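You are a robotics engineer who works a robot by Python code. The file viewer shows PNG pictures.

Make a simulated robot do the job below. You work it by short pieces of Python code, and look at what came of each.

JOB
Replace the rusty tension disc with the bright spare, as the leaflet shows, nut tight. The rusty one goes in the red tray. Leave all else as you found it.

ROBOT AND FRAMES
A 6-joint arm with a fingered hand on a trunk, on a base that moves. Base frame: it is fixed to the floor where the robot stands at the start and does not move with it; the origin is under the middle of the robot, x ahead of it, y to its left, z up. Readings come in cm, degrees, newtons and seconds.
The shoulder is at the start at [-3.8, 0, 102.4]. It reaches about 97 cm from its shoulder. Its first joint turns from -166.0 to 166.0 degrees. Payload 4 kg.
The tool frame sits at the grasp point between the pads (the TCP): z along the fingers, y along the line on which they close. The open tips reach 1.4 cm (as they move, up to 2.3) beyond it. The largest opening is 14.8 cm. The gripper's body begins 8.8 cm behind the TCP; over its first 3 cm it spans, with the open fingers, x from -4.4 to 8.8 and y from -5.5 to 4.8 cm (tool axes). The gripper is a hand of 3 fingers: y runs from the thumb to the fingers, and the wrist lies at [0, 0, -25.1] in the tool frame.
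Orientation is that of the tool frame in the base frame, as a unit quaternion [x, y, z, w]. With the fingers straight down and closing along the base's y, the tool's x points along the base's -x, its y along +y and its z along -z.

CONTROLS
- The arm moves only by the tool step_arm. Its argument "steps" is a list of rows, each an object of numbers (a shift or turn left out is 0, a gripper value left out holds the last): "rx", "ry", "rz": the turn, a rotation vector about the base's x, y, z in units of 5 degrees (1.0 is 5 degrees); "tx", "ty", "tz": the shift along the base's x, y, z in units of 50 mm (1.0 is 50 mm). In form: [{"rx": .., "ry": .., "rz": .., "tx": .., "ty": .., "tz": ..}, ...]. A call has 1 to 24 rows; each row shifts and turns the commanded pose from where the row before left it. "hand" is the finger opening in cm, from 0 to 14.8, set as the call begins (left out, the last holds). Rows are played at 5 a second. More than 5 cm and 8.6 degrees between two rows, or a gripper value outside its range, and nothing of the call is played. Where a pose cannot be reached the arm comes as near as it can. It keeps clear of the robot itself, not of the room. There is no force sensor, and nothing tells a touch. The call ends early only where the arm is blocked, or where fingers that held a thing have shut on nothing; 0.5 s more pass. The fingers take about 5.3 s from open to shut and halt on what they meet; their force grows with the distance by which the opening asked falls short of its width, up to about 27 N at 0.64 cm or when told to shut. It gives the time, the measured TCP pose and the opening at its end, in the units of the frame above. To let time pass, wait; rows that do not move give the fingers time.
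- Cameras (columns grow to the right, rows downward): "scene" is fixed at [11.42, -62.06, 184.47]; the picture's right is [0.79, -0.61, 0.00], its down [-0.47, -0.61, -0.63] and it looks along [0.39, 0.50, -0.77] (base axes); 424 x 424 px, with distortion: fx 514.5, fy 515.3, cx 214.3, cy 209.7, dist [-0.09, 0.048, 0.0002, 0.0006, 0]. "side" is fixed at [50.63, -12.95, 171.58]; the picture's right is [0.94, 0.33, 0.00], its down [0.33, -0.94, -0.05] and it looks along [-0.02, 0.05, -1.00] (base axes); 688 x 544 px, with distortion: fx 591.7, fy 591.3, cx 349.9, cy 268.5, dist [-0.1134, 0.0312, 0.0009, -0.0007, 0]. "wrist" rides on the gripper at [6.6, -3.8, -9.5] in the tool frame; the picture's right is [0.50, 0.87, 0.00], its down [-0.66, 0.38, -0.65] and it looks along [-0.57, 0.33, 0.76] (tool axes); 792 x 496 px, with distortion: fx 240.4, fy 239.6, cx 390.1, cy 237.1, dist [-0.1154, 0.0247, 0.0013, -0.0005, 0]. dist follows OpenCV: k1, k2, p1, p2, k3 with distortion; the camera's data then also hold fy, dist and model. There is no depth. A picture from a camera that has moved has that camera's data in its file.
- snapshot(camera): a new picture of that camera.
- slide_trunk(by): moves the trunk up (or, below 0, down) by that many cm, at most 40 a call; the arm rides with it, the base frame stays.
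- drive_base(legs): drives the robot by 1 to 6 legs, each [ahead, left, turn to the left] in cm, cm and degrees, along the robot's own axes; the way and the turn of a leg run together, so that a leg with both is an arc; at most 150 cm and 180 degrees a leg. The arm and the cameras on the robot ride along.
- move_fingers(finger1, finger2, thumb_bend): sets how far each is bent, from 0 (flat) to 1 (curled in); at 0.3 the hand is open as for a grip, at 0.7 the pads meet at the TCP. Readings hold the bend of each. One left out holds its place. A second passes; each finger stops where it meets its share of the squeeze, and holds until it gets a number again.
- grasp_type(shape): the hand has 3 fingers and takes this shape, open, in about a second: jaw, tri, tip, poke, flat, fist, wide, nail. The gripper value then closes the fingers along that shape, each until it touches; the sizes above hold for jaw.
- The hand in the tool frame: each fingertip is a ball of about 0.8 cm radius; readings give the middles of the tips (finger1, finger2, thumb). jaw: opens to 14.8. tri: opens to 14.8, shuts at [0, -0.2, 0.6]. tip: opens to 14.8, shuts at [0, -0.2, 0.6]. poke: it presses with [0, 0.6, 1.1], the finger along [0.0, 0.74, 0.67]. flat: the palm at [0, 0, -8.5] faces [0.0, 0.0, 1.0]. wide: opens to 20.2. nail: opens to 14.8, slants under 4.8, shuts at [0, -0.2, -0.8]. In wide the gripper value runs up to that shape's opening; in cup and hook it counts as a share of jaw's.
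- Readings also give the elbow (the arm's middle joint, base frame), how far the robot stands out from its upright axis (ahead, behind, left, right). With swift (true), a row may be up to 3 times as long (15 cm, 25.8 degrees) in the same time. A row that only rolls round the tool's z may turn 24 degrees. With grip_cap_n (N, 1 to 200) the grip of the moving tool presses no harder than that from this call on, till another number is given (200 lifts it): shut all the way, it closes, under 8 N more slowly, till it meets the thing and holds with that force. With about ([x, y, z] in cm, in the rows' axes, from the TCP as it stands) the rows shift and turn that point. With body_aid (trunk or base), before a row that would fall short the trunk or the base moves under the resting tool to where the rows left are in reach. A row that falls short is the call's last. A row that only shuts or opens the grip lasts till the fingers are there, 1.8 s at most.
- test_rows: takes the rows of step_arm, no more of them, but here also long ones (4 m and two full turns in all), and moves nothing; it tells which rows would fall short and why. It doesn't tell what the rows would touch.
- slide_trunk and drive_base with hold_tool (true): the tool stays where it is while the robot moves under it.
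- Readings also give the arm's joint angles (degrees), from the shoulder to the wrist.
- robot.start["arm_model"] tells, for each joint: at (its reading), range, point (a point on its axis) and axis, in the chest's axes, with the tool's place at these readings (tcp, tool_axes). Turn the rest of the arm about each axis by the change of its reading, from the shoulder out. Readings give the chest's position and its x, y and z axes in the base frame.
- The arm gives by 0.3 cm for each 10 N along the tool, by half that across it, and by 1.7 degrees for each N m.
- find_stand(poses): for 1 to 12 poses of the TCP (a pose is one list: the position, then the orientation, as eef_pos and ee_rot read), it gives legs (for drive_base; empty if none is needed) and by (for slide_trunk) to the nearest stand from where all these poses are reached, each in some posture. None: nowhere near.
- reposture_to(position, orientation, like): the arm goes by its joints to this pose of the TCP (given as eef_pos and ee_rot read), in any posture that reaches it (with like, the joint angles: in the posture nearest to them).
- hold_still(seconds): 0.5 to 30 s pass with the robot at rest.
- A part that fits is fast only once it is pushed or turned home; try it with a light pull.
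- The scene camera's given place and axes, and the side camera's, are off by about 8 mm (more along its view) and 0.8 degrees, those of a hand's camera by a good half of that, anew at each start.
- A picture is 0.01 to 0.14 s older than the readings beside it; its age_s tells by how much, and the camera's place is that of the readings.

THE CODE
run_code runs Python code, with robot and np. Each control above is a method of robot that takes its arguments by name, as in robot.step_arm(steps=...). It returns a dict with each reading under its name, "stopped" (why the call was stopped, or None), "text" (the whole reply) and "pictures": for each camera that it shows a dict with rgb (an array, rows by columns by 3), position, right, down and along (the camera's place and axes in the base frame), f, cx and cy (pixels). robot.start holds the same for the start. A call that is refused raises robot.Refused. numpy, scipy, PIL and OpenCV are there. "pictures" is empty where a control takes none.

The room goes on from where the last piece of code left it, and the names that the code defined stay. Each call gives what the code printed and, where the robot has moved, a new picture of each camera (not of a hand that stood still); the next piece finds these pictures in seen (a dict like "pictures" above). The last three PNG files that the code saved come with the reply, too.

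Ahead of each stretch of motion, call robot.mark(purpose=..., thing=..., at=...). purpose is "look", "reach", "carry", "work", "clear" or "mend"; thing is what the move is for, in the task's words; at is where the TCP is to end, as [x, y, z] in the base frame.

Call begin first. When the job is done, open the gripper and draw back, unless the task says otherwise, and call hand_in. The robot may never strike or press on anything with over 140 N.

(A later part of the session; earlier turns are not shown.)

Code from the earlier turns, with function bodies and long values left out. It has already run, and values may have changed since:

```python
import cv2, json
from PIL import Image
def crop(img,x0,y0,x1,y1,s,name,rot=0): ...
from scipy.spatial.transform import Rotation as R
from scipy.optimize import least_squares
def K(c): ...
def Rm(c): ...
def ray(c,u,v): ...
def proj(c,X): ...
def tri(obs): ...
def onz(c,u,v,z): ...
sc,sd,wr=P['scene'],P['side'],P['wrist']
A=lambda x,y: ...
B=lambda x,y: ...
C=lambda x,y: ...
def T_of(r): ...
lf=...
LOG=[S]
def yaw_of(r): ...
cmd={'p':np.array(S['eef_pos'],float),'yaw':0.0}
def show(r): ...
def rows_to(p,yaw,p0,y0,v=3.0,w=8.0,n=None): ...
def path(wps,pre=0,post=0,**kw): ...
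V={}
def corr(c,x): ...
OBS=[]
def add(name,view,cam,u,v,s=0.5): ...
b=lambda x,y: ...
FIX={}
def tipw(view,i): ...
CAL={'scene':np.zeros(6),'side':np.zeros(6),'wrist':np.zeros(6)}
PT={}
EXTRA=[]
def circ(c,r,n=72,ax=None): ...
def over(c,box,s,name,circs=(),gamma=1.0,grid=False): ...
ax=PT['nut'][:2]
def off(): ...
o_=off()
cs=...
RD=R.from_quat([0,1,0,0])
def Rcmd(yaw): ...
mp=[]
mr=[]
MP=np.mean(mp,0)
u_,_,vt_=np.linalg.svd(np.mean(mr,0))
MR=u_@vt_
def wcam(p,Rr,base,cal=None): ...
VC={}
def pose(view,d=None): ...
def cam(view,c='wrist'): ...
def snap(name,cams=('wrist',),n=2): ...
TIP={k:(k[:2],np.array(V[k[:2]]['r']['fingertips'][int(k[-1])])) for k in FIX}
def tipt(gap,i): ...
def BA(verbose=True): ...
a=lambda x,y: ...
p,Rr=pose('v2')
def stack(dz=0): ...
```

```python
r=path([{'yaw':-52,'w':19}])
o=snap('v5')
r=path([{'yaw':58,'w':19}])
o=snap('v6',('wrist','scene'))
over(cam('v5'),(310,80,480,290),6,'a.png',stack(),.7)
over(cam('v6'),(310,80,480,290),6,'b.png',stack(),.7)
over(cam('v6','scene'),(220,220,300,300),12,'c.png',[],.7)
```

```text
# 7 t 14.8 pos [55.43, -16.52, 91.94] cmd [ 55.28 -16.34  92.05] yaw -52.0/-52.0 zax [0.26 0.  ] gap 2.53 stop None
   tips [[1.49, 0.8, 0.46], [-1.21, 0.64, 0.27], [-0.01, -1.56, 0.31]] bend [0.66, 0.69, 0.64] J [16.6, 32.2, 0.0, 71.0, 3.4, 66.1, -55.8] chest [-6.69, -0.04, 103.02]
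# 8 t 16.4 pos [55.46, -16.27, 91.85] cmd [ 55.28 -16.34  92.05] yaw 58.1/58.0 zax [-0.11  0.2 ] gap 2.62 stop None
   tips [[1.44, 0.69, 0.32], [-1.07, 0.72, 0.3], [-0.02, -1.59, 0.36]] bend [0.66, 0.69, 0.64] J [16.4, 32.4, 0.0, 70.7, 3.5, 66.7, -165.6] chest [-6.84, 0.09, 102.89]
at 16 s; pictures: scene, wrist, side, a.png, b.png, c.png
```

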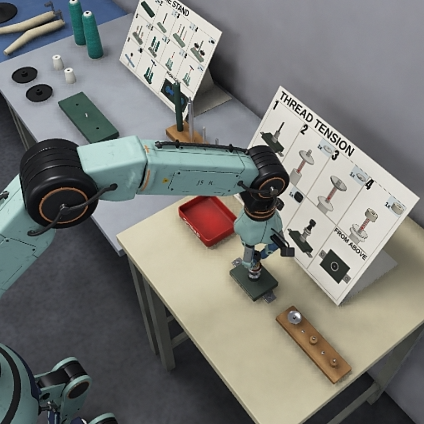

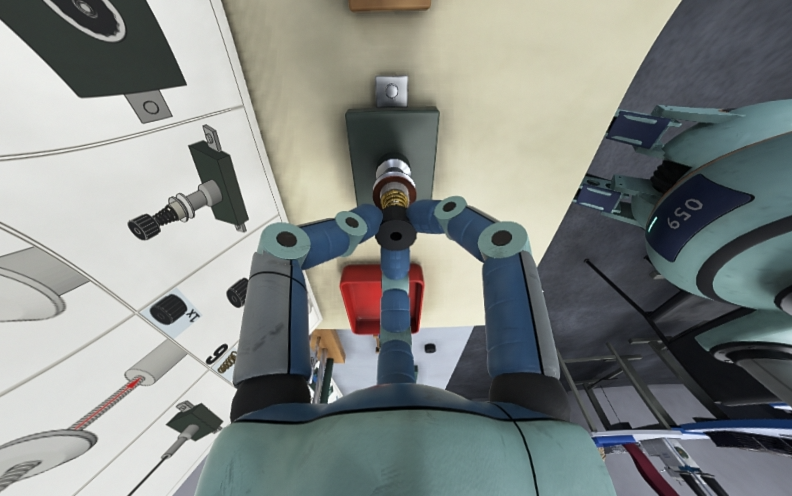

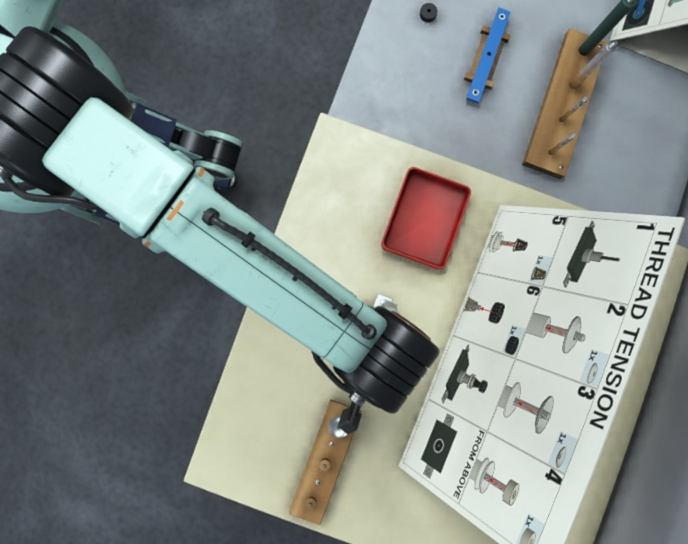

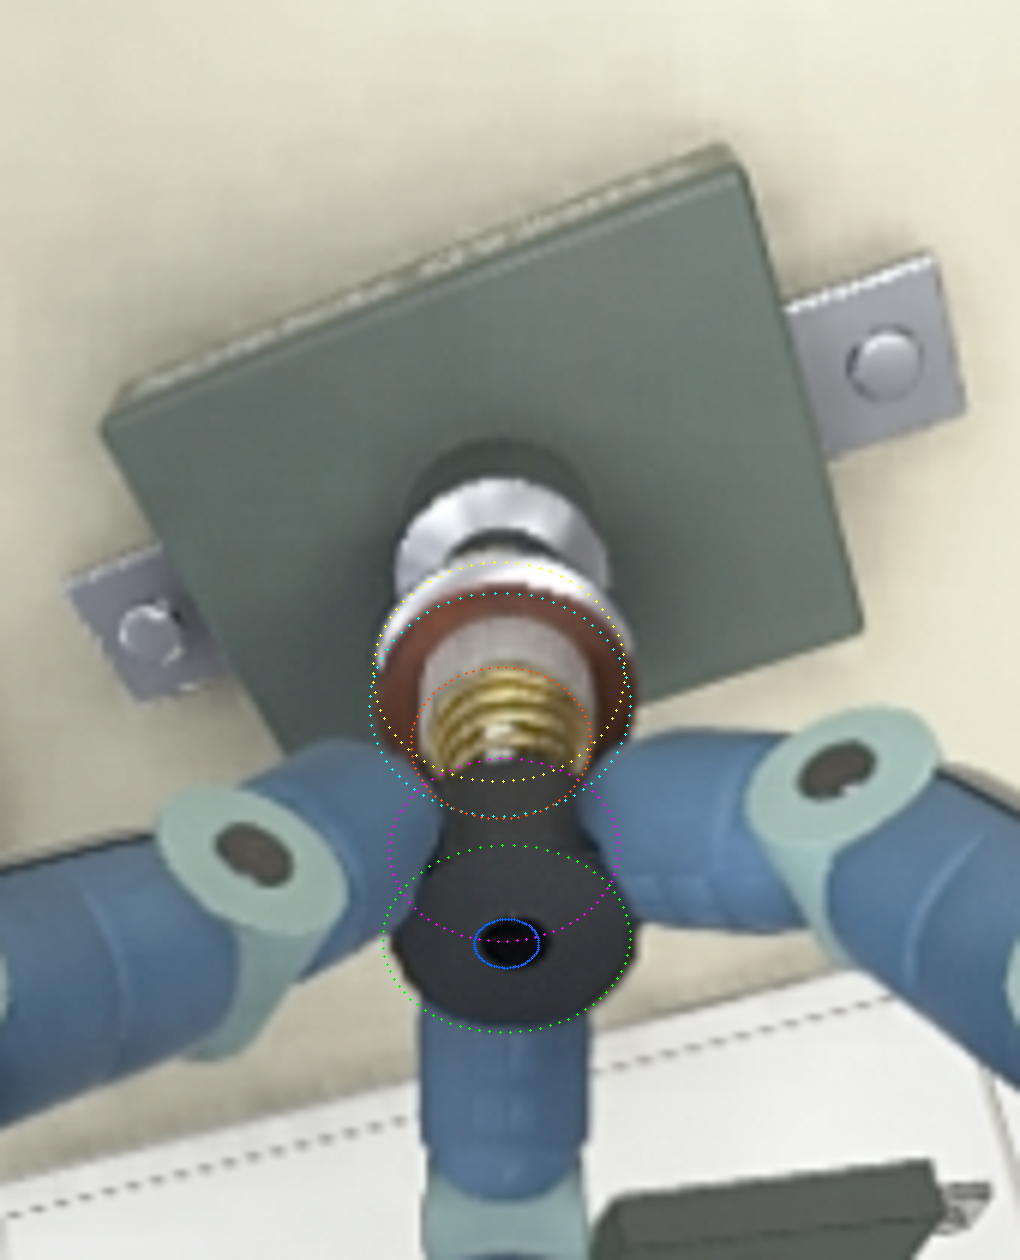

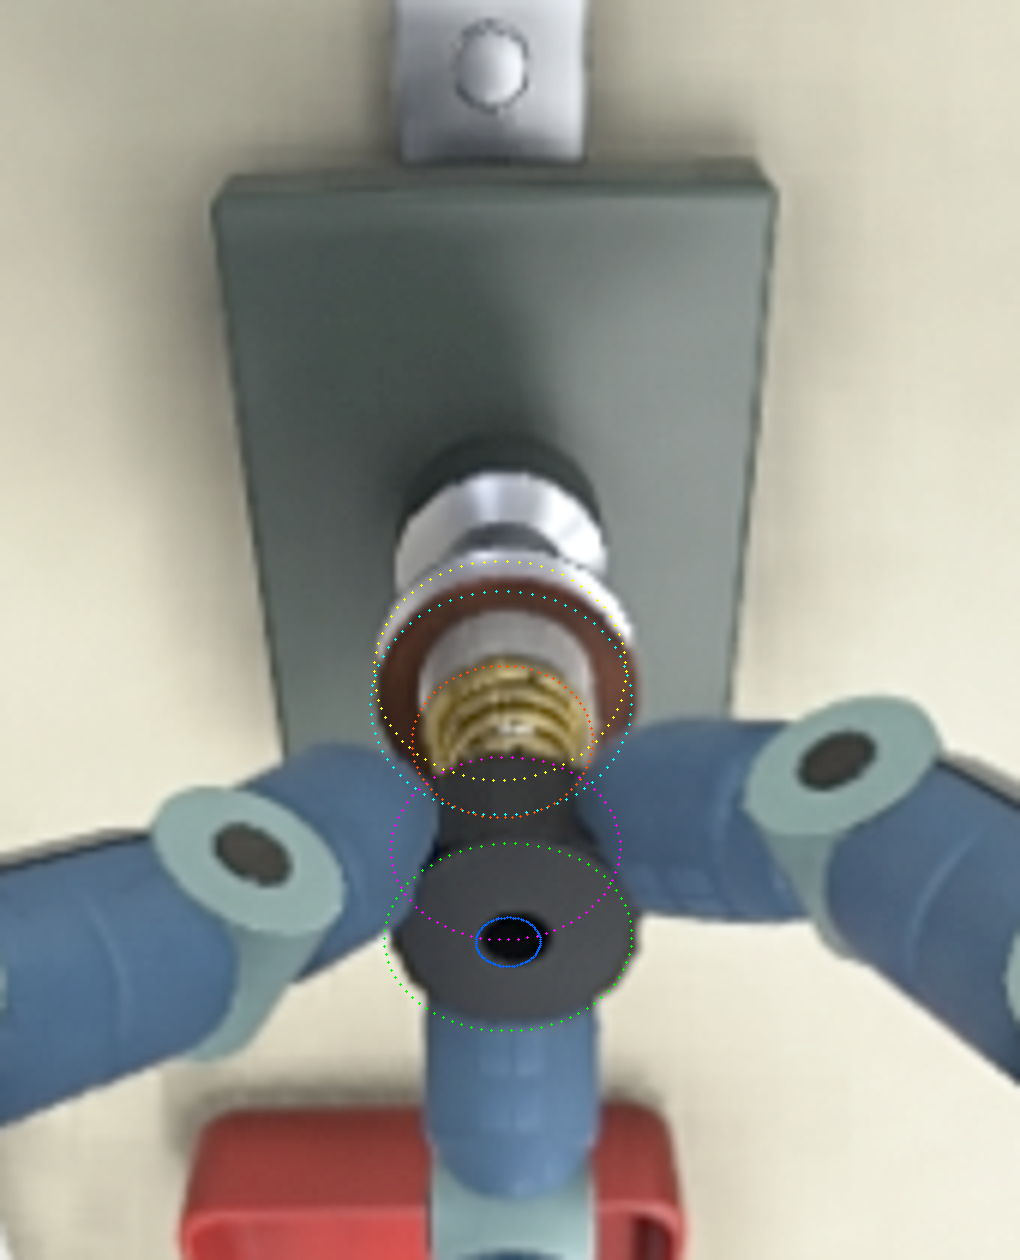

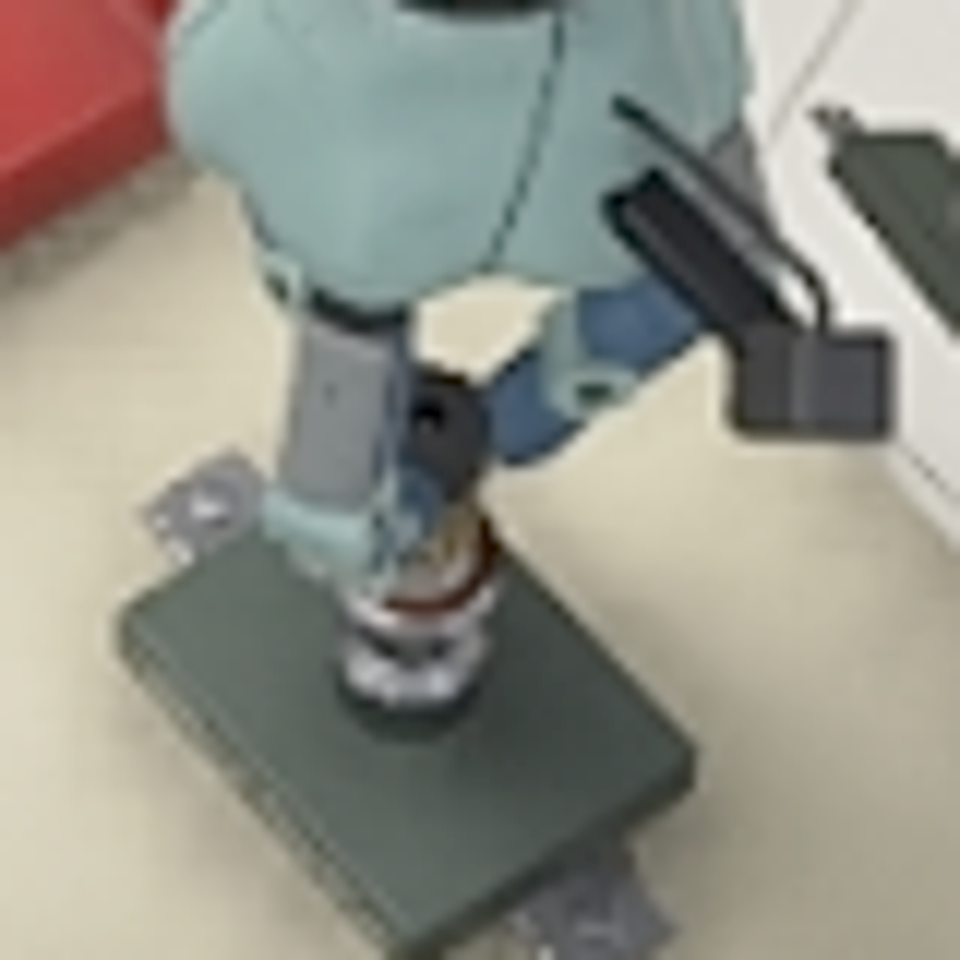

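```python
a=lambda x,y:(310+x/6-.5,90+y/6-.5)
for k,uv,s in [('nut',a(501,898),.4),('scr2',a(717,93),.5),('c_fr',a(426,63),.8),('c_nr',a(882,339),.8),('c_fl',a(152,625),.8)]: add(k,'v3','wrist',*uv,s)
for k,uv,s in [('scr1',a(207,136),.4),('c_fl',a(476,42),.8),('c_fr',a(879,545),.8),('c_nl',a(101,410),.8)]: add(k,'v4','wrist',*uv,s)
a=lambda x,y:(310+x/6-.5,80+y/6-.5)
for k,uv,s in [('scr1',a(152,634),.5),('scr2',a(885,364),.4),('c_nl',a(102,428),.8),('c_nr',a(743,167),.8),('c_fr',a(864,630),.8)]: add(k,'v5','wrist',*uv,s)
for k,uv,s in [('scr2',a(492,67),.4),('c_fr',a(213,203),.8),('c_nr',a(777,187),.8)]: add(k,'v6','wrist',*uv,s)
BA(False)
def zon(c,uv,ax):
    o,d=ray(c,*uv);t=((np.array(ax)-o[:2])@d[:2])/(d[:2]@d[:2]);return o+t*d
for v,uv in [('v3',(310+501/6-.5,90+898/6-.5)),('v4',(310+514/6-.5,90+884/6-.5)),('v5',a(514,941)),('v6',a(515,938))]: print(v,zon(cam(v),uv,PT['nut'][:2]))
L={k:tri([(cam('v0','scene' if c is sc else 'side'),u,v) for c,u,v in o])[0] for k,o in lf.items()};print(L)
e1=L['br']-L['bl'];e2=L['tl']-L['bl']
def rect(c,name,s=35):
    W=int(np.linalg.norm(e1)*s);H=int(np.linalg.norm(e2)*s)
    gx,gy=np.meshgrid(np.arange(W)/W,1-np.arange(H)/H)
    X=L['bl']+gx.reshape(-1,1)*e1+gy.reshape(-1,1)*e2
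    Y=(X-c['position'])@Rm(c).T;x=Y[:,0]/Y[:,2];y=Y[:,1]/Y[:,2];r2=x*x+y*y;k=c['dist'];g=1+k[0]*r2+k[1]*r2*r2
    u=c['f']*(x*g+2*k[2]*x*y+k[3]*(r2+2*x*x))+c['cx'];v=c['fy']*(y*g+k[2]*(r2+2*y*y)+2*k[3]*x*y)+c['cy']
    Image.fromarray(cv2.remap(c['rgb'],u.reshape(H,W).astype('f4'),v.reshape(H,W).astype('f4'),cv2.INTER_CUBIC)).save(name)
rect(cam('v0','side'),'a.png');rect(cam('v2'),'b.png')
Image.fromarray(np.hstack([cv2.resize((255*np.clip(V[v]['wrist']['rgb'][200:260,366:424]/110.,0,1)).astype('u1'),None,fx=7,fy=7,interpolation=cv2.INTER_CUBIC) for v in('v3','v4','v5','v6')])).save('c.png')
```

```text
Traceback (most recent call last):
  File "code13", line 8, in <module>
    BA(False)
    ~~^^^^^^^
  File "code10", line 59, in BA
    s=least_squares(f,x0,loss='soft_l1',f_scale=2,max_nfev=30)
  File "code10", line 55, in f
    pr,Rr=T_of(V[v]['r'])
          ~~~~^^^^^^^^^^^
  File "code4", line 4, in T_of
    def T_of(r): return np.array(r['eef_pos'],float),R.from_quat(r['ee_rot'])
                                 ~^^^^^^^^^^^
KeyError: 'eef_pos'
at 16 s; pictures: none, as the robot has not moved
```

```python
print(V['v3']['r']['text'])
for v,i in [('v3',5),('v4',6),('v5',7),('v6',8)]: V[v]['r']=LOG[i]
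_snap=snap
def snap(name,cams=('wrist',),n=2):
    o=_snap(name,cams,n);o['r']=LOG[-1];return o
BA(False)
def zon(c,uv,ax):
    o,d=ray(c,*uv);t=((np.array(ax)-o[:2])@d[:2])/(d[:2]@d[:2]);return o+t*d
for v,uv in [('v3',(310+501/6-.5,90+898/6-.5)),('v4',(310+514/6-.5,90+884/6-.5)),('v5',a(514,941)),('v6',a(515,938))]: print(v,zon(cam(v),uv,PT['nut'][:2]))
L={k:tri([(cam('v0','scene' if c is sc else 'side'),u,v) for c,u,v in o])[0] for k,o in lf.items()};print(L)
e1=L['br']-L['bl'];e2=L['tl']-L['bl']
def proj(c,X):
    X=np.atleast_2d(np.array(X,float))
    Y=(X-c['position'])@Rm(c).T;x=Y[:,0]/Y[:,2];y=Y[:,1]/Y[:,2];r2=x*x+y*y;k=c['dist'];g=1+k[0]*r2+k[1]*r2*r2
    return np.c_[c['f']*(x*g+2*k[2]*x*y+k[3]*(r2+2*x*x))+c['cx'],c['fy']*(y*g+k[2]*(r2+2*y*y)+2*k[3]*x*y)+c['cy']]
def rect(c,name,s=35):
    W=int(np.linalg.norm(e1)*s);H=int(np.linalg.norm(e2)*s)
    gx,gy=np.meshgrid(np.arange(W)/W,1-np.arange(H)/H)
    u,v=proj(c,L['bl']+gx.reshape(-1,1)*e1+gy.reshape(-1,1)*e2).T
    Image.fromarray(cv2.remap(c['rgb'],u.reshape(H,W).astype('f4'),v.reshape(H,W).astype('f4'),cv2.INTER_CUBIC)).save(name)
rect(cam('v0','side'),'a.png');rect(cam('v6'),'b.png')
def strip(vs,box,s,name,top=255.):
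    x0,y0,x1,y1=box
    Image.fromarray(np.hstack([cv2.resize((255*np.clip(V[v]['wrist']['rgb'][y0:y1,x0:x1]/top,0,1)).astype('u1'),None,fx=s,fy=s,interpolation=cv2.INTER_CUBIC) for v in vs])).save(name)
strip(('v3','v4','v5','v6'),(366,180,424,260),7,'c.png',110.)
```

```text
taken
cost 2525.9833061690424 bias [ 0.04 -0.1  -0.25]
scene [-0.86  0.09  2.26  0.06  0.59 -0.08] +- [0.64 0.54 0.43 0.28 0.32 0.2 ]
side [ 0.17 -0.66  0.81 -0.17 -0.14 -0.27] +- [0.36 0.39 0.3  0.27 0.25 0.21]
wrist [-0.18 -0.44 -1.39  0.14 -0.09 -0.29] +- [0.07 0.08 0.12 0.22 0.17 0.16]
v0 [-0.05  0.06 -0.05  0.25  0.13 -0.03]
v1 [ 0.04  0.07  0.02  0.28 -0.13  0.06]
v2 [-0.02 -0.01 -0.01  0.18 -0.07  0.13]
v3 [-0.01 -0.06 -0.09  0.17 -0.06  0.12]
v4 [ 0.   -0.03 -0.06 -0.03  0.05  0.1 ]
v5 [-0.01 -0.09  0.5  -0.14 -0.14  0.09]
v6 [0.01 0.18 0.02 0.21 0.1  0.01]
b_fl [ 57.49 -26.97  82.96] +- [0.08 0.08 0.18]
b_nl [ 52.61 -26.88  82.82] +- [0.08 0.08 0.17]
bs1 [ 54.92 -32.85  83.18] +- [0.08 0.09 0.18]
bs2 [ 54.86 -38.88  83.18] +- [0.11 0.11 0.18]
c_fl [ 58.79 -11.95  83.33] +- [0.05 0.06 0.14]
c_fr [ 58.61 -20.73  83.31] +- [0.05 0.05 0.14]
c_nl [ 52.09 -12.03  83.32] +- [0.08 0.08 0.13]
c_nr [ 51.73 -20.56  83.3 ] +- [0.06 0.06 0.14]
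nut [ 55.29 -16.26  92.11] +- [0.04 0.05 0.12]
peg2 [ 54.91 -35.87  84.84] +- [0.1  0.1  0.22]
peg3 [ 54.8  -41.92  84.84] +- [0.12 0.12 0.22]
scr1 [ 55.44 -10.63  82.34] +- [0.05 0.05 0.14]
scr2 [ 55.14 -21.97  82.34] +- [0.05 0.05 0.14]
tcorner [36.88 13.8  81.57] +- [0.18 0.23 0.4 ]
v3 [ 55.3  -16.26  92.13]
v4 [ 55.36 -16.32  92.2 ]
v5 [ 55.25 -16.39  92.65]
v6 [ 55.25 -16.26  92.22]
{'bl': array([67.88,  9.21, 81.55]), 'br': array([ 65.62, -33.07,  82.15]), 'tl': array([ 82.83,   8.45, 108.26])}
at 16 s; pictures: a.png, b.png, c.png
```

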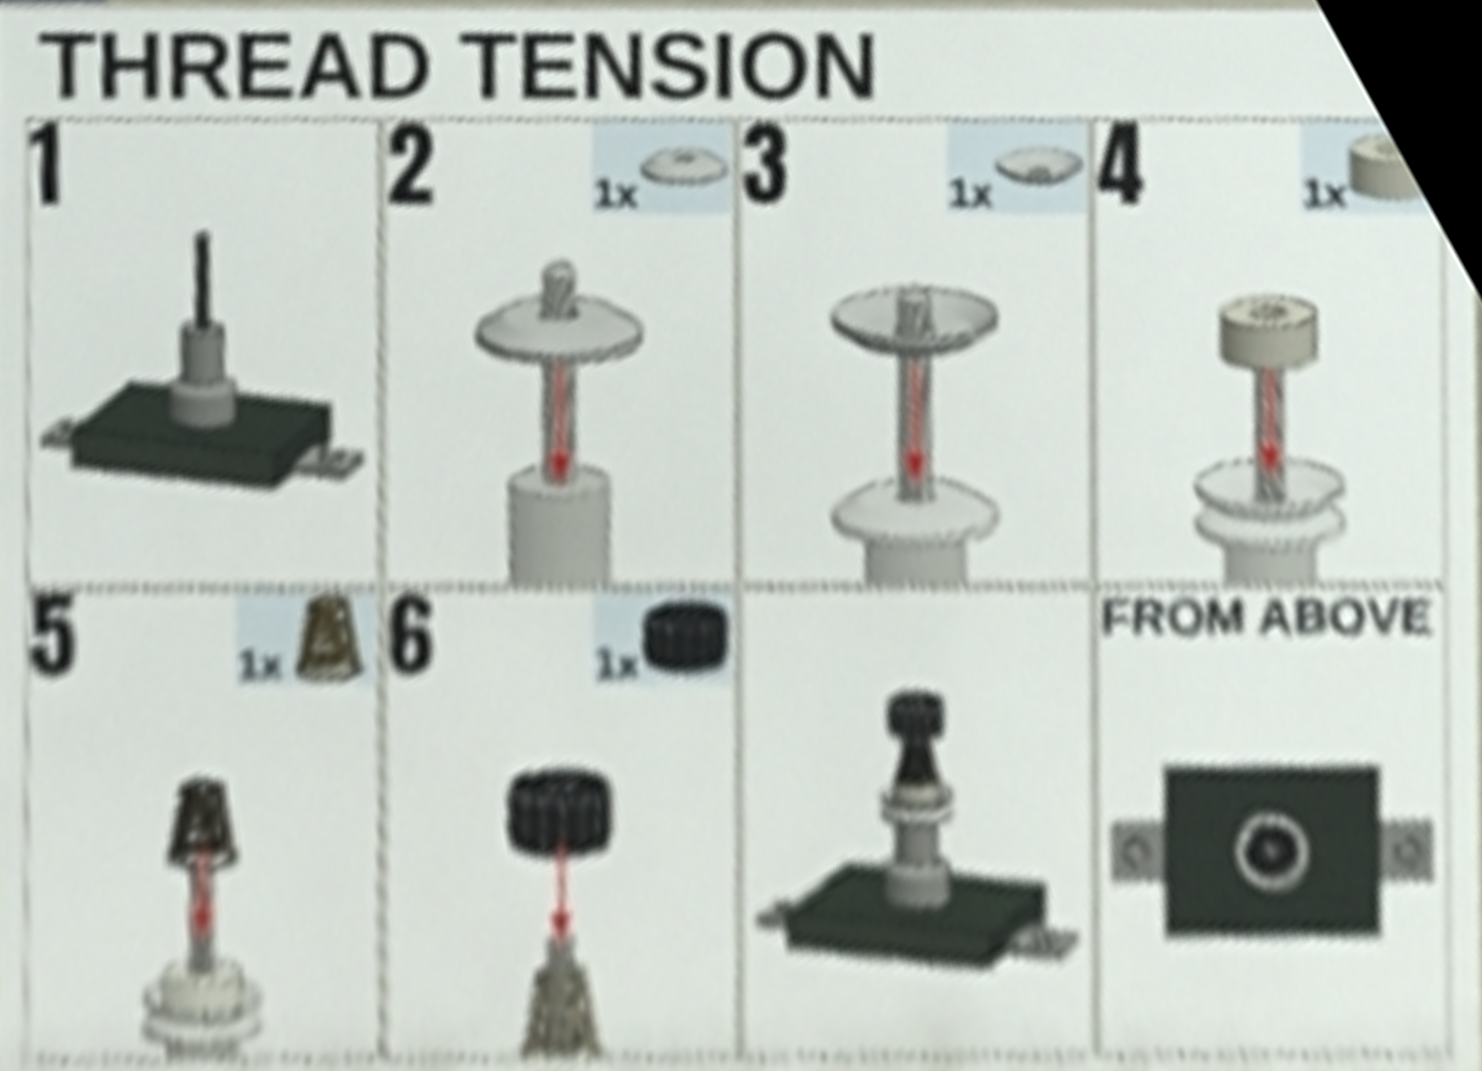

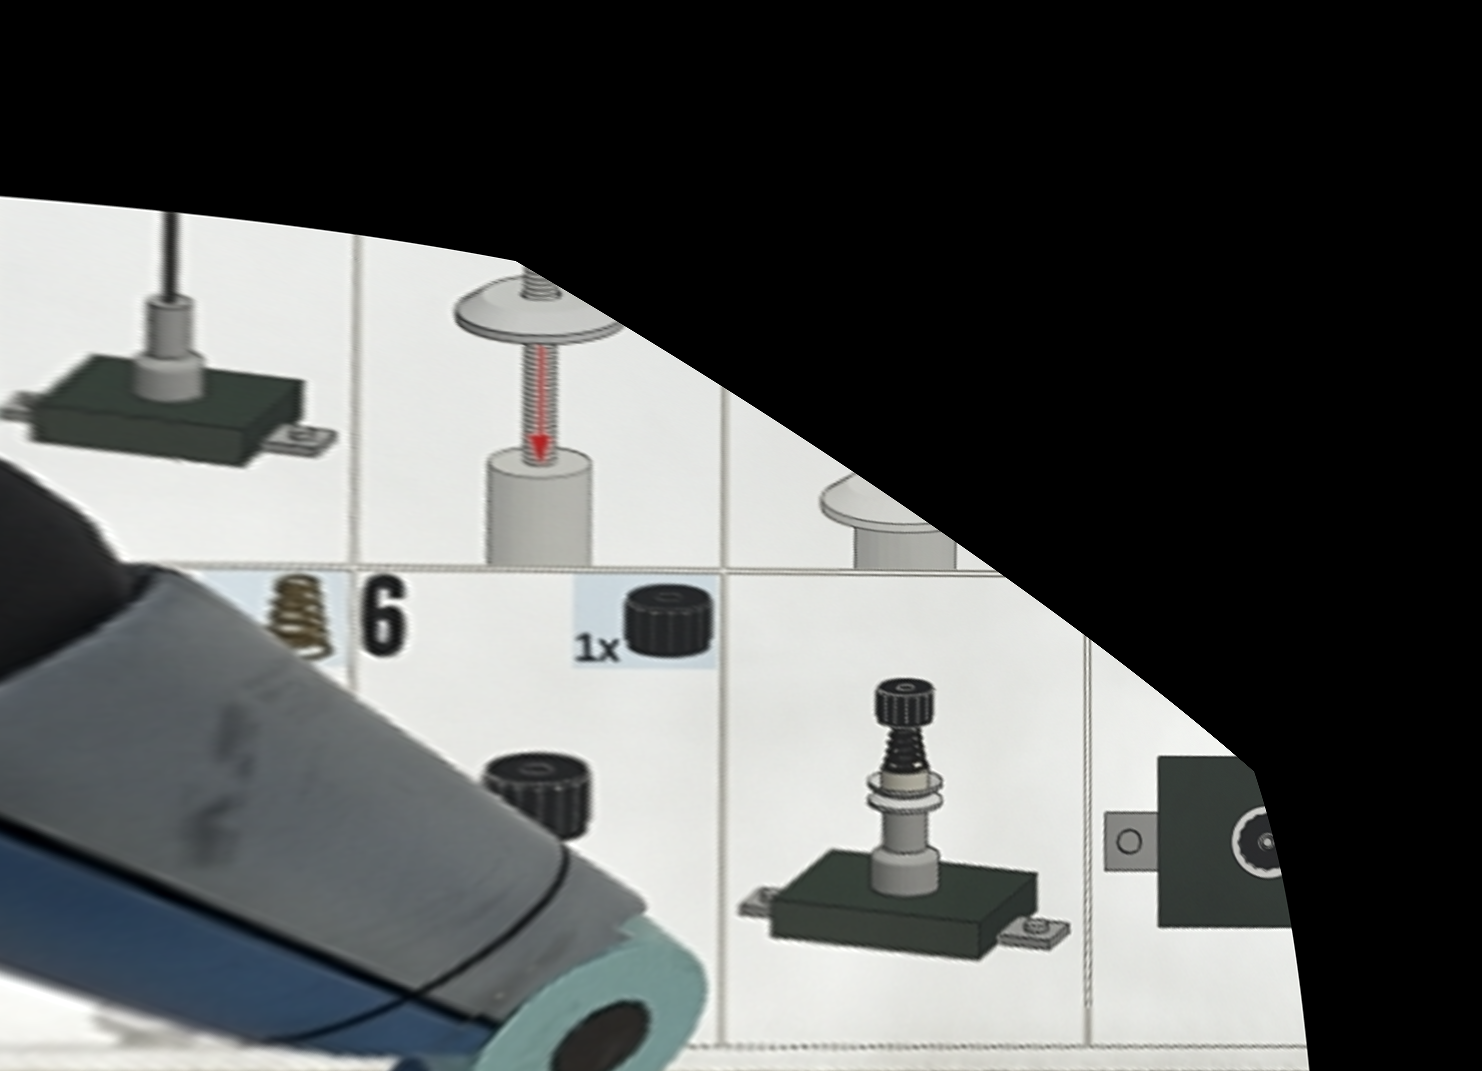

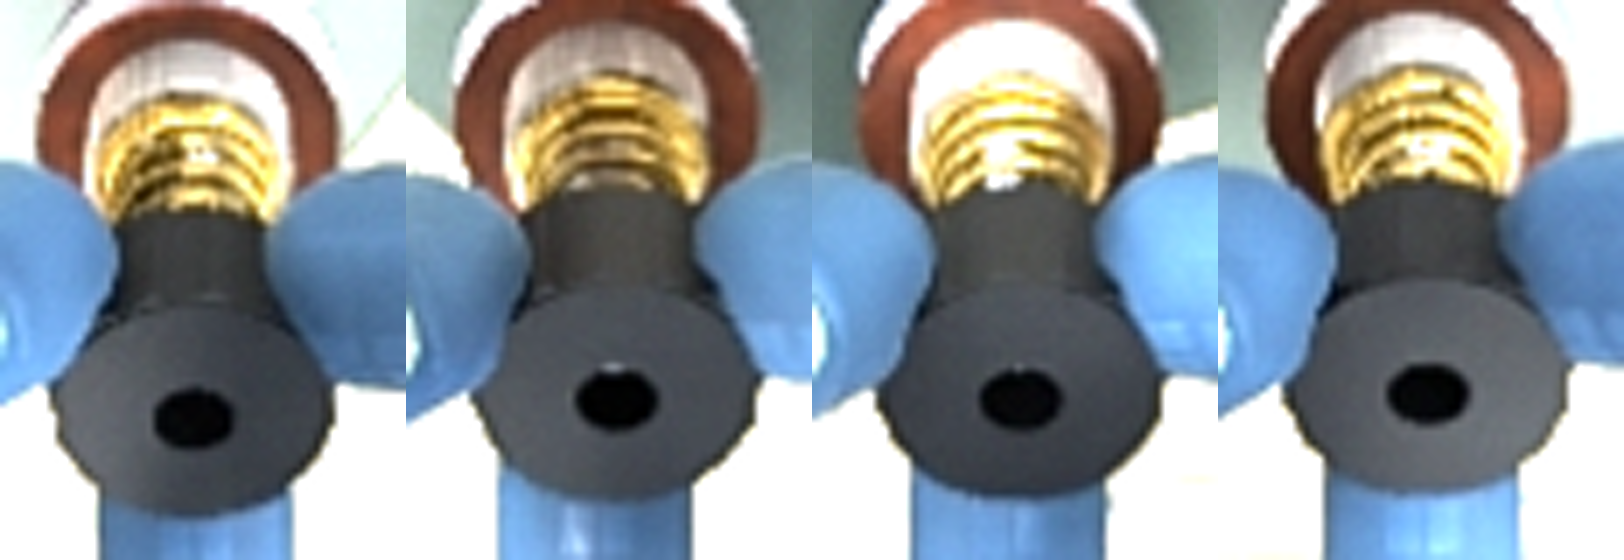

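```python
sw={'scr1':'scr2','scr2':'scr1','c_nl':'c_nr','c_nr':'c_nl','c_fr':'c_fl'}
OBS[:]=[(sw[o[0]],)+o[1:] if o[1]=='v5' else o for o in OBS]
BA(False)
for v,uv in [('v3',(310+501/6-.5,90+898/6-.5)),('v4',(310+514/6-.5,90+884/6-.5)),('v5',a(514,941)),('v6',a(515,938))]: print(v,zon(cam(v),uv,PT['nut'][:2]))
```

```text
cost 46.205075539749444 bias [ 0.03 -0.09 -0.23]
scene [-0.73  0.2   2.31 -0.    0.66 -0.07] +- [0.61 0.54 0.42 0.28 0.31 0.2 ]
side [ 0.27 -0.56  0.77 -0.24 -0.05 -0.23] +- [0.36 0.39 0.29 0.26 0.25 0.2 ]
wrist [-0.18 -0.41 -1.29 -0.02 -0.07 -0.38] +- [0.06 0.08 0.11 0.21 0.17 0.15]
v0 [-0.04  0.03 -0.    0.14  0.04  0.01]
v1 [ 0.03  0.05  0.05  0.29 -0.09  0.09]
v2 [-0.02 -0.04  0.    0.14 -0.08  0.15]
v3 [-0.01 -0.09 -0.07  0.14 -0.07  0.14]
v4 [-0.07  0.   -0.02  0.01  0.1   0.1 ]
v5 [ 0.04 -0.04  0.02  0.01 -0.2  -0.02]
v6 [0.03 0.14 0.01 0.2  0.08 0.02]
b_fl [ 57.46 -26.97  83.07] +- [0.07 0.07 0.17]
b_nl [ 52.6  -26.87  82.92] +- [0.07 0.07 0.16]
bs1 [ 54.9  -32.83  83.27] +- [0.07 0.08 0.18]
bs2 [ 54.85 -38.86  83.27] +- [0.1  0.1  0.18]
c_fl [ 58.75 -11.99  83.44] +- [0.04 0.05 0.13]
c_fr [ 58.59 -20.77  83.45] +- [0.04 0.05 0.13]
c_nl [ 51.95 -11.84  83.45] +- [0.05 0.05 0.12]
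c_nr [ 51.78 -20.62  83.44] +- [0.05 0.05 0.13]
nut [ 55.28 -16.29  92.13] +- [0.04 0.04 0.11]
peg2 [ 54.9  -35.86  84.93] +- [0.09 0.1  0.22]
peg3 [ 54.79 -41.91  84.93] +- [0.11 0.11 0.22]
scr1 [ 55.37 -10.61  82.48] +- [0.04 0.04 0.13]
scr2 [ 55.15 -22.01  82.48] +- [0.04 0.04 0.13]
tcorner [36.89 13.78 81.52] +- [0.17 0.23 0.4 ]
v3 [ 55.29 -16.28  92.14]
v4 [ 55.29 -16.29  92.23]
v5 [ 55.27 -16.33  92.2 ]
v6 [ 55.27 -16.29  92.19]
at 16 s; pictures: none, as the robot has not moved
```

```python
r=path([{'p':cmd['p']+[0,0,.3]}])
o=snap('v7')
strip(('v6','v7'),(340,60,450,260),7,'c.png',220.)
```

```text
# 9 t 16.9 pos [55.46, -16.29, 91.9] cmd [ 55.28 -16.34  92.35] yaw 58.2/58.0 zax [-0.17  0.3 ] gap 2.58 stop None
   tips [[1.55, 0.72, 0.38], [-1.07, 0.72, 0.3], [-0.02, -1.59, 0.36]] bend [0.66, 0.69, 0.64] J [16.4, 32.3, 0.0, 70.7, 3.5, 66.9, -165.7] chest [-6.8, 0.09, 102.89]
at 17 s; pictures: scene, wrist, side, c.png
```

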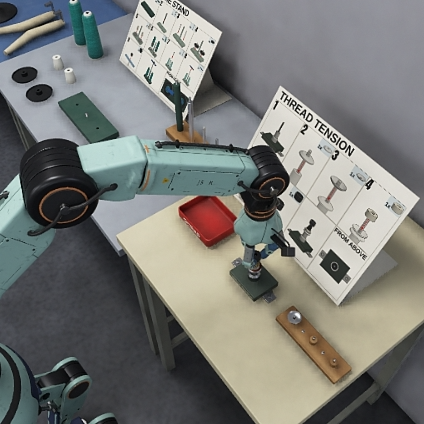

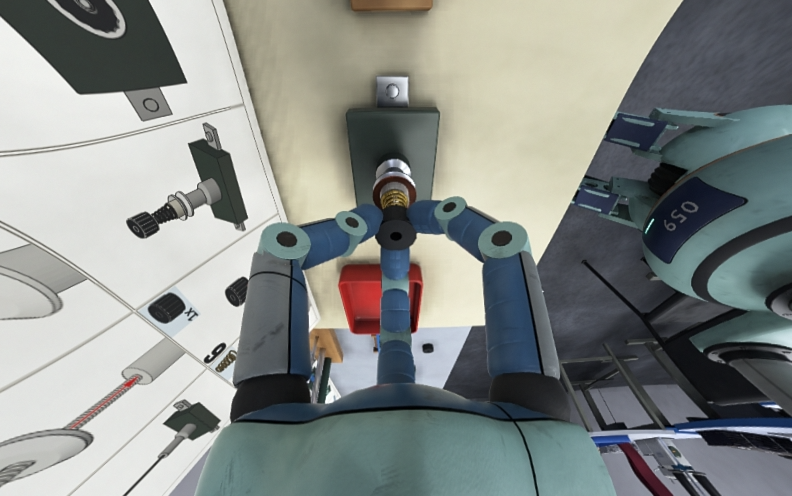

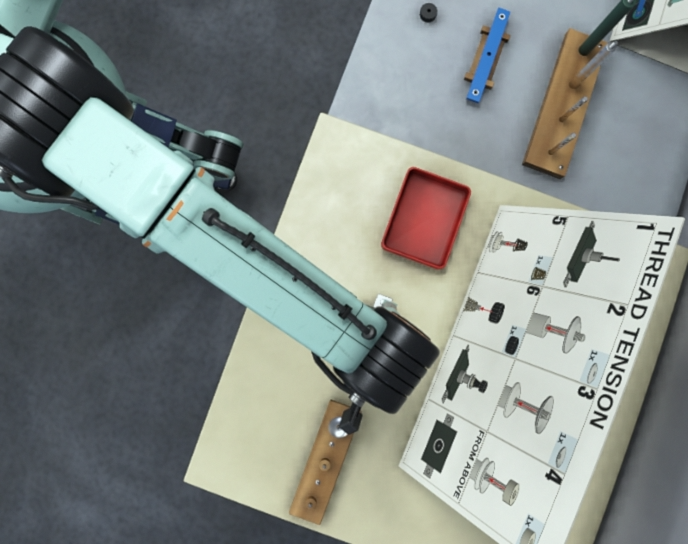

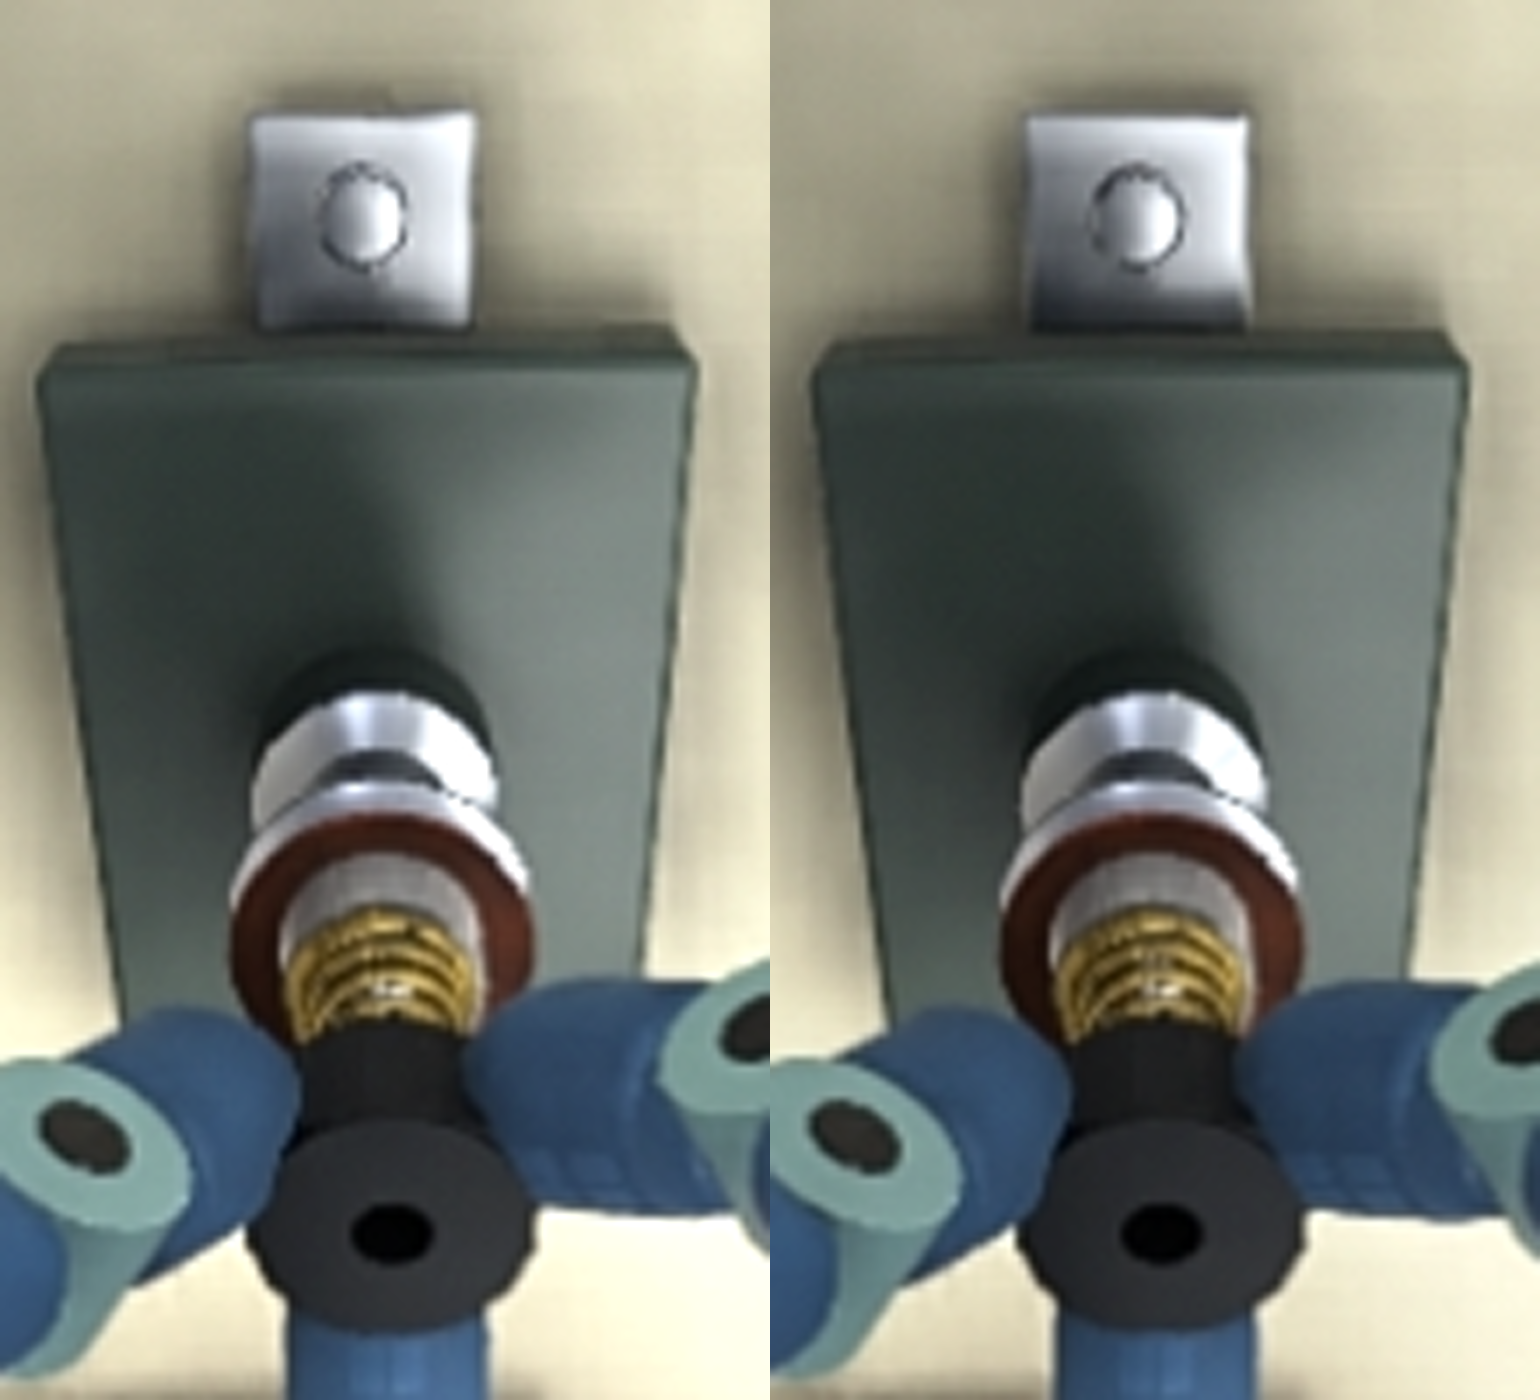

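```python
AX=np.array([55.28,-16.30])
robot.mark(purpose='work',thing='nut',at=[*AX,92.4])
r=path([{'p':[*AX,92.15]}],post=2,hand=3.5)
r=path([{'yaw':-272,'w':23}])
o=snap('v8')
r=path([],post=4,hand=1.5,grip_cap_n=14)
o=snap('v9')
r=path([{'p':[*AX,92.4],'yaw':-264},{'yaw':-107,'w':20}])
o=snap('v10')
r=path([{'p':[*AX,92.5],'yaw':-99},{'yaw':58,'w':20}])
o=snap('v11')
strip(('v2','v8','v9','v10','v11'),(360,140,430,260),5,'c.png',220.)
```

```text
# 10 t 18.0 pos [55.16, -16.36, 92.18] cmd [ 55.28 -16.3   92.15] yaw 57.9/58.0 zax [0.1  0.06] gap 3.4 stop None
   tips [[1.94, 0.9, 0.4], [-1.45, 0.9, 0.3], [0.02, -2.04, 0.29]] bend [0.64, 0.66, 0.61] J [16.5, 32.1, 0.0, 70.8, 3.5, 66.8, -165.4] chest [-6.86, 0.05, 102.89]
# 11 t 21.4 pos [55.32, -16.26, 91.99] cmd [ 55.28 -16.3   92.15] yaw 87.7/-272.0 zax [ 0.16 -0.  ] gap 3.51 stop None
   tips [[2.25, 1.24, 0.53], [-2.17, 1.37, 0.52], [0.01, -2.51, 0.61]] bend [0.61, 0.61, 0.61] J [16.4, 32.0, 0.0, 71.3, 3.4, 66.3, 164.8] chest [-6.87, 0.05, 102.89]
# 12 t 22.9 pos [55.29, -16.44, 91.86] cmd [ 55.28 -16.3   92.15] yaw 87.9/-272.0 zax [ 0.08 -0.08] gap 2.25 stop None
   tips [[1.48, 0.89, 0.49], [-1.39, 0.66, 0.38], [0.01, -1.69, 0.51]] bend [0.65, 0.67, 0.64] J [16.4, 32.0, 0.0, 71.2, 3.3, 66.3, 164.6] chest [-6.87, 0.04, 102.89]
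# 13 t 25.1 pos [55.29, -16.33, 92.15] cmd [ 55.28 -16.3   92.4 ] yaw -107.0/-107.0 zax [0.05 0.32] gap 2.17 stop None
   tips [[1.32, 0.78, 0.5], [-1.37, 0.76, 0.46], [0.01, -1.69, 0.51]] bend [0.66, 0.67, 0.64] J [16.6, 32.2, 0.0, 70.8, 3.6, 66.8, -0.8] chest [-6.7, 0.02, 102.94]
# 14 t 27.3 pos [55.27, -16.29, 92.12] cmd [ 55.28 -16.3   92.5 ] yaw 58.1/58.0 zax [-0.31  0.09] gap 2.13 stop None
   tips [[1.32, 0.78, 0.5], [-1.24, 0.84, 0.42], [0.01, -1.69, 0.51]] bend [0.66, 0.67, 0.64] J [16.4, 32.3, 0.0, 70.4, 3.3, 67.3, -165.4] chest [-6.75, 0.02, 102.93]
at 27 s; pictures: scene, wrist, side, c.png
```

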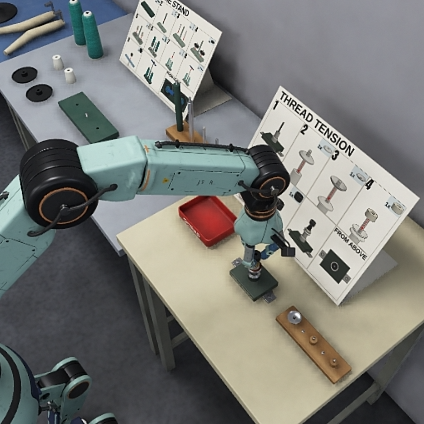

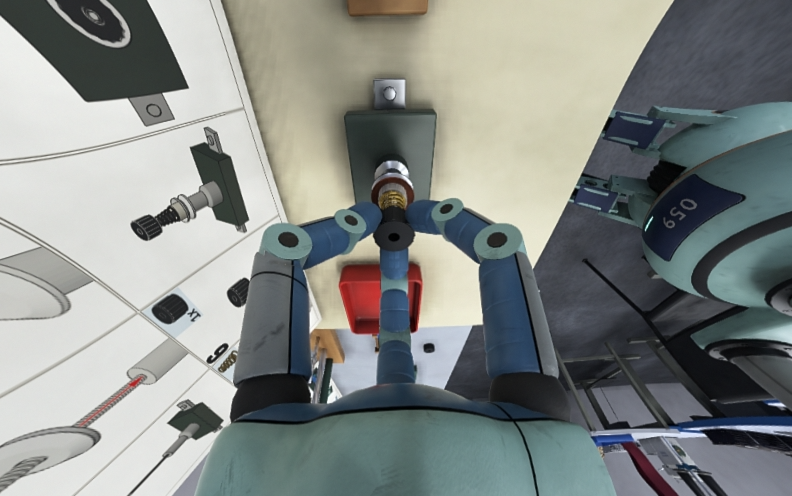

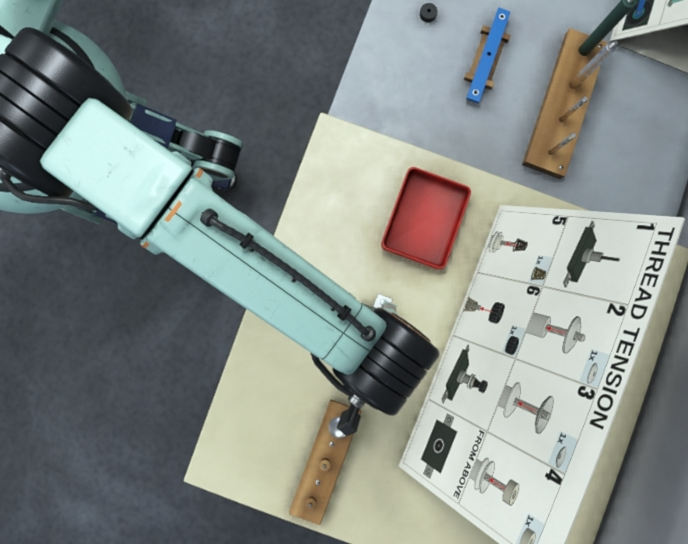

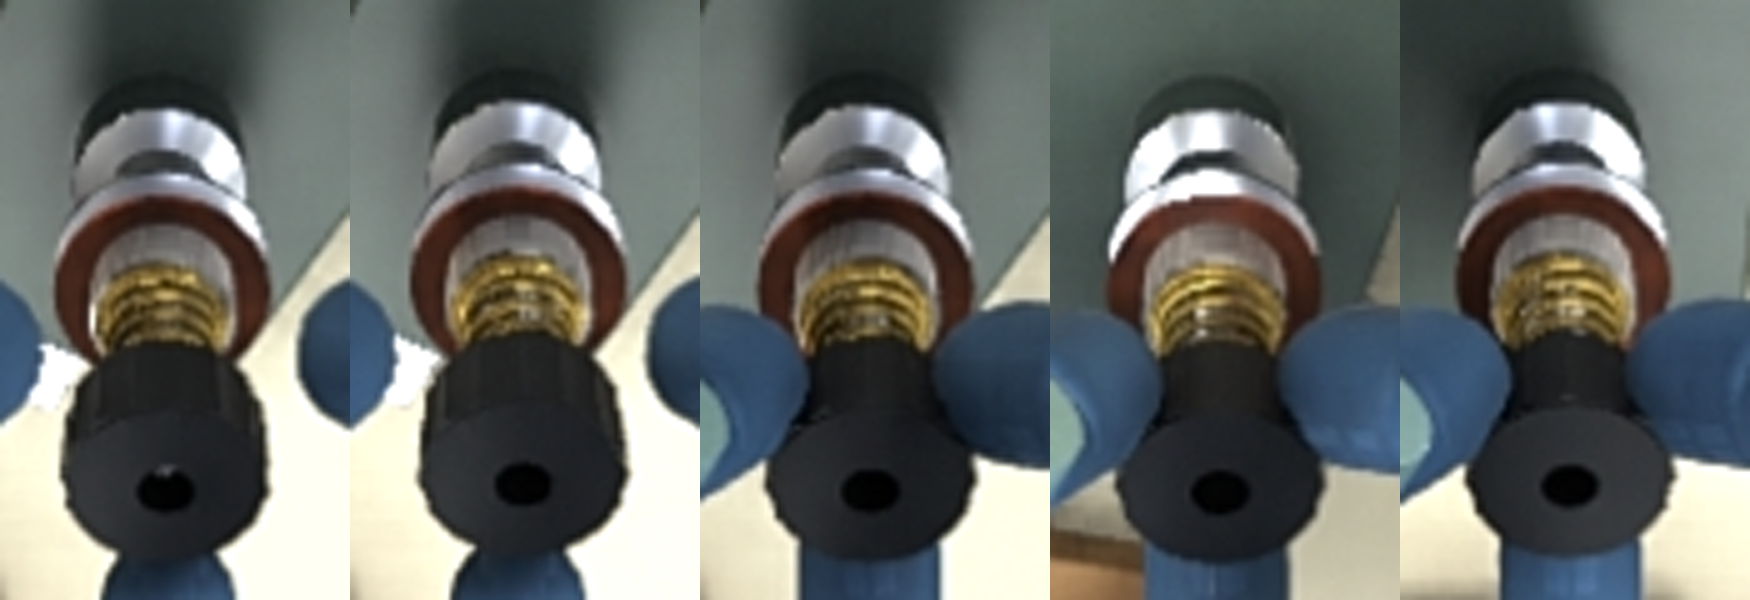

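```python
strip(('v2','v8'),(366,204,422,258),14,'a.png',90.)
strip(('v3','v4','v5','v6'),(368,204,422,258),9,'b.png',90.)
strip(('v9','v10','v11'),(368,204,422,258),11,'c.png',90.)
```

```text
at 27 s; pictures: a.png, b.png, c.png
```

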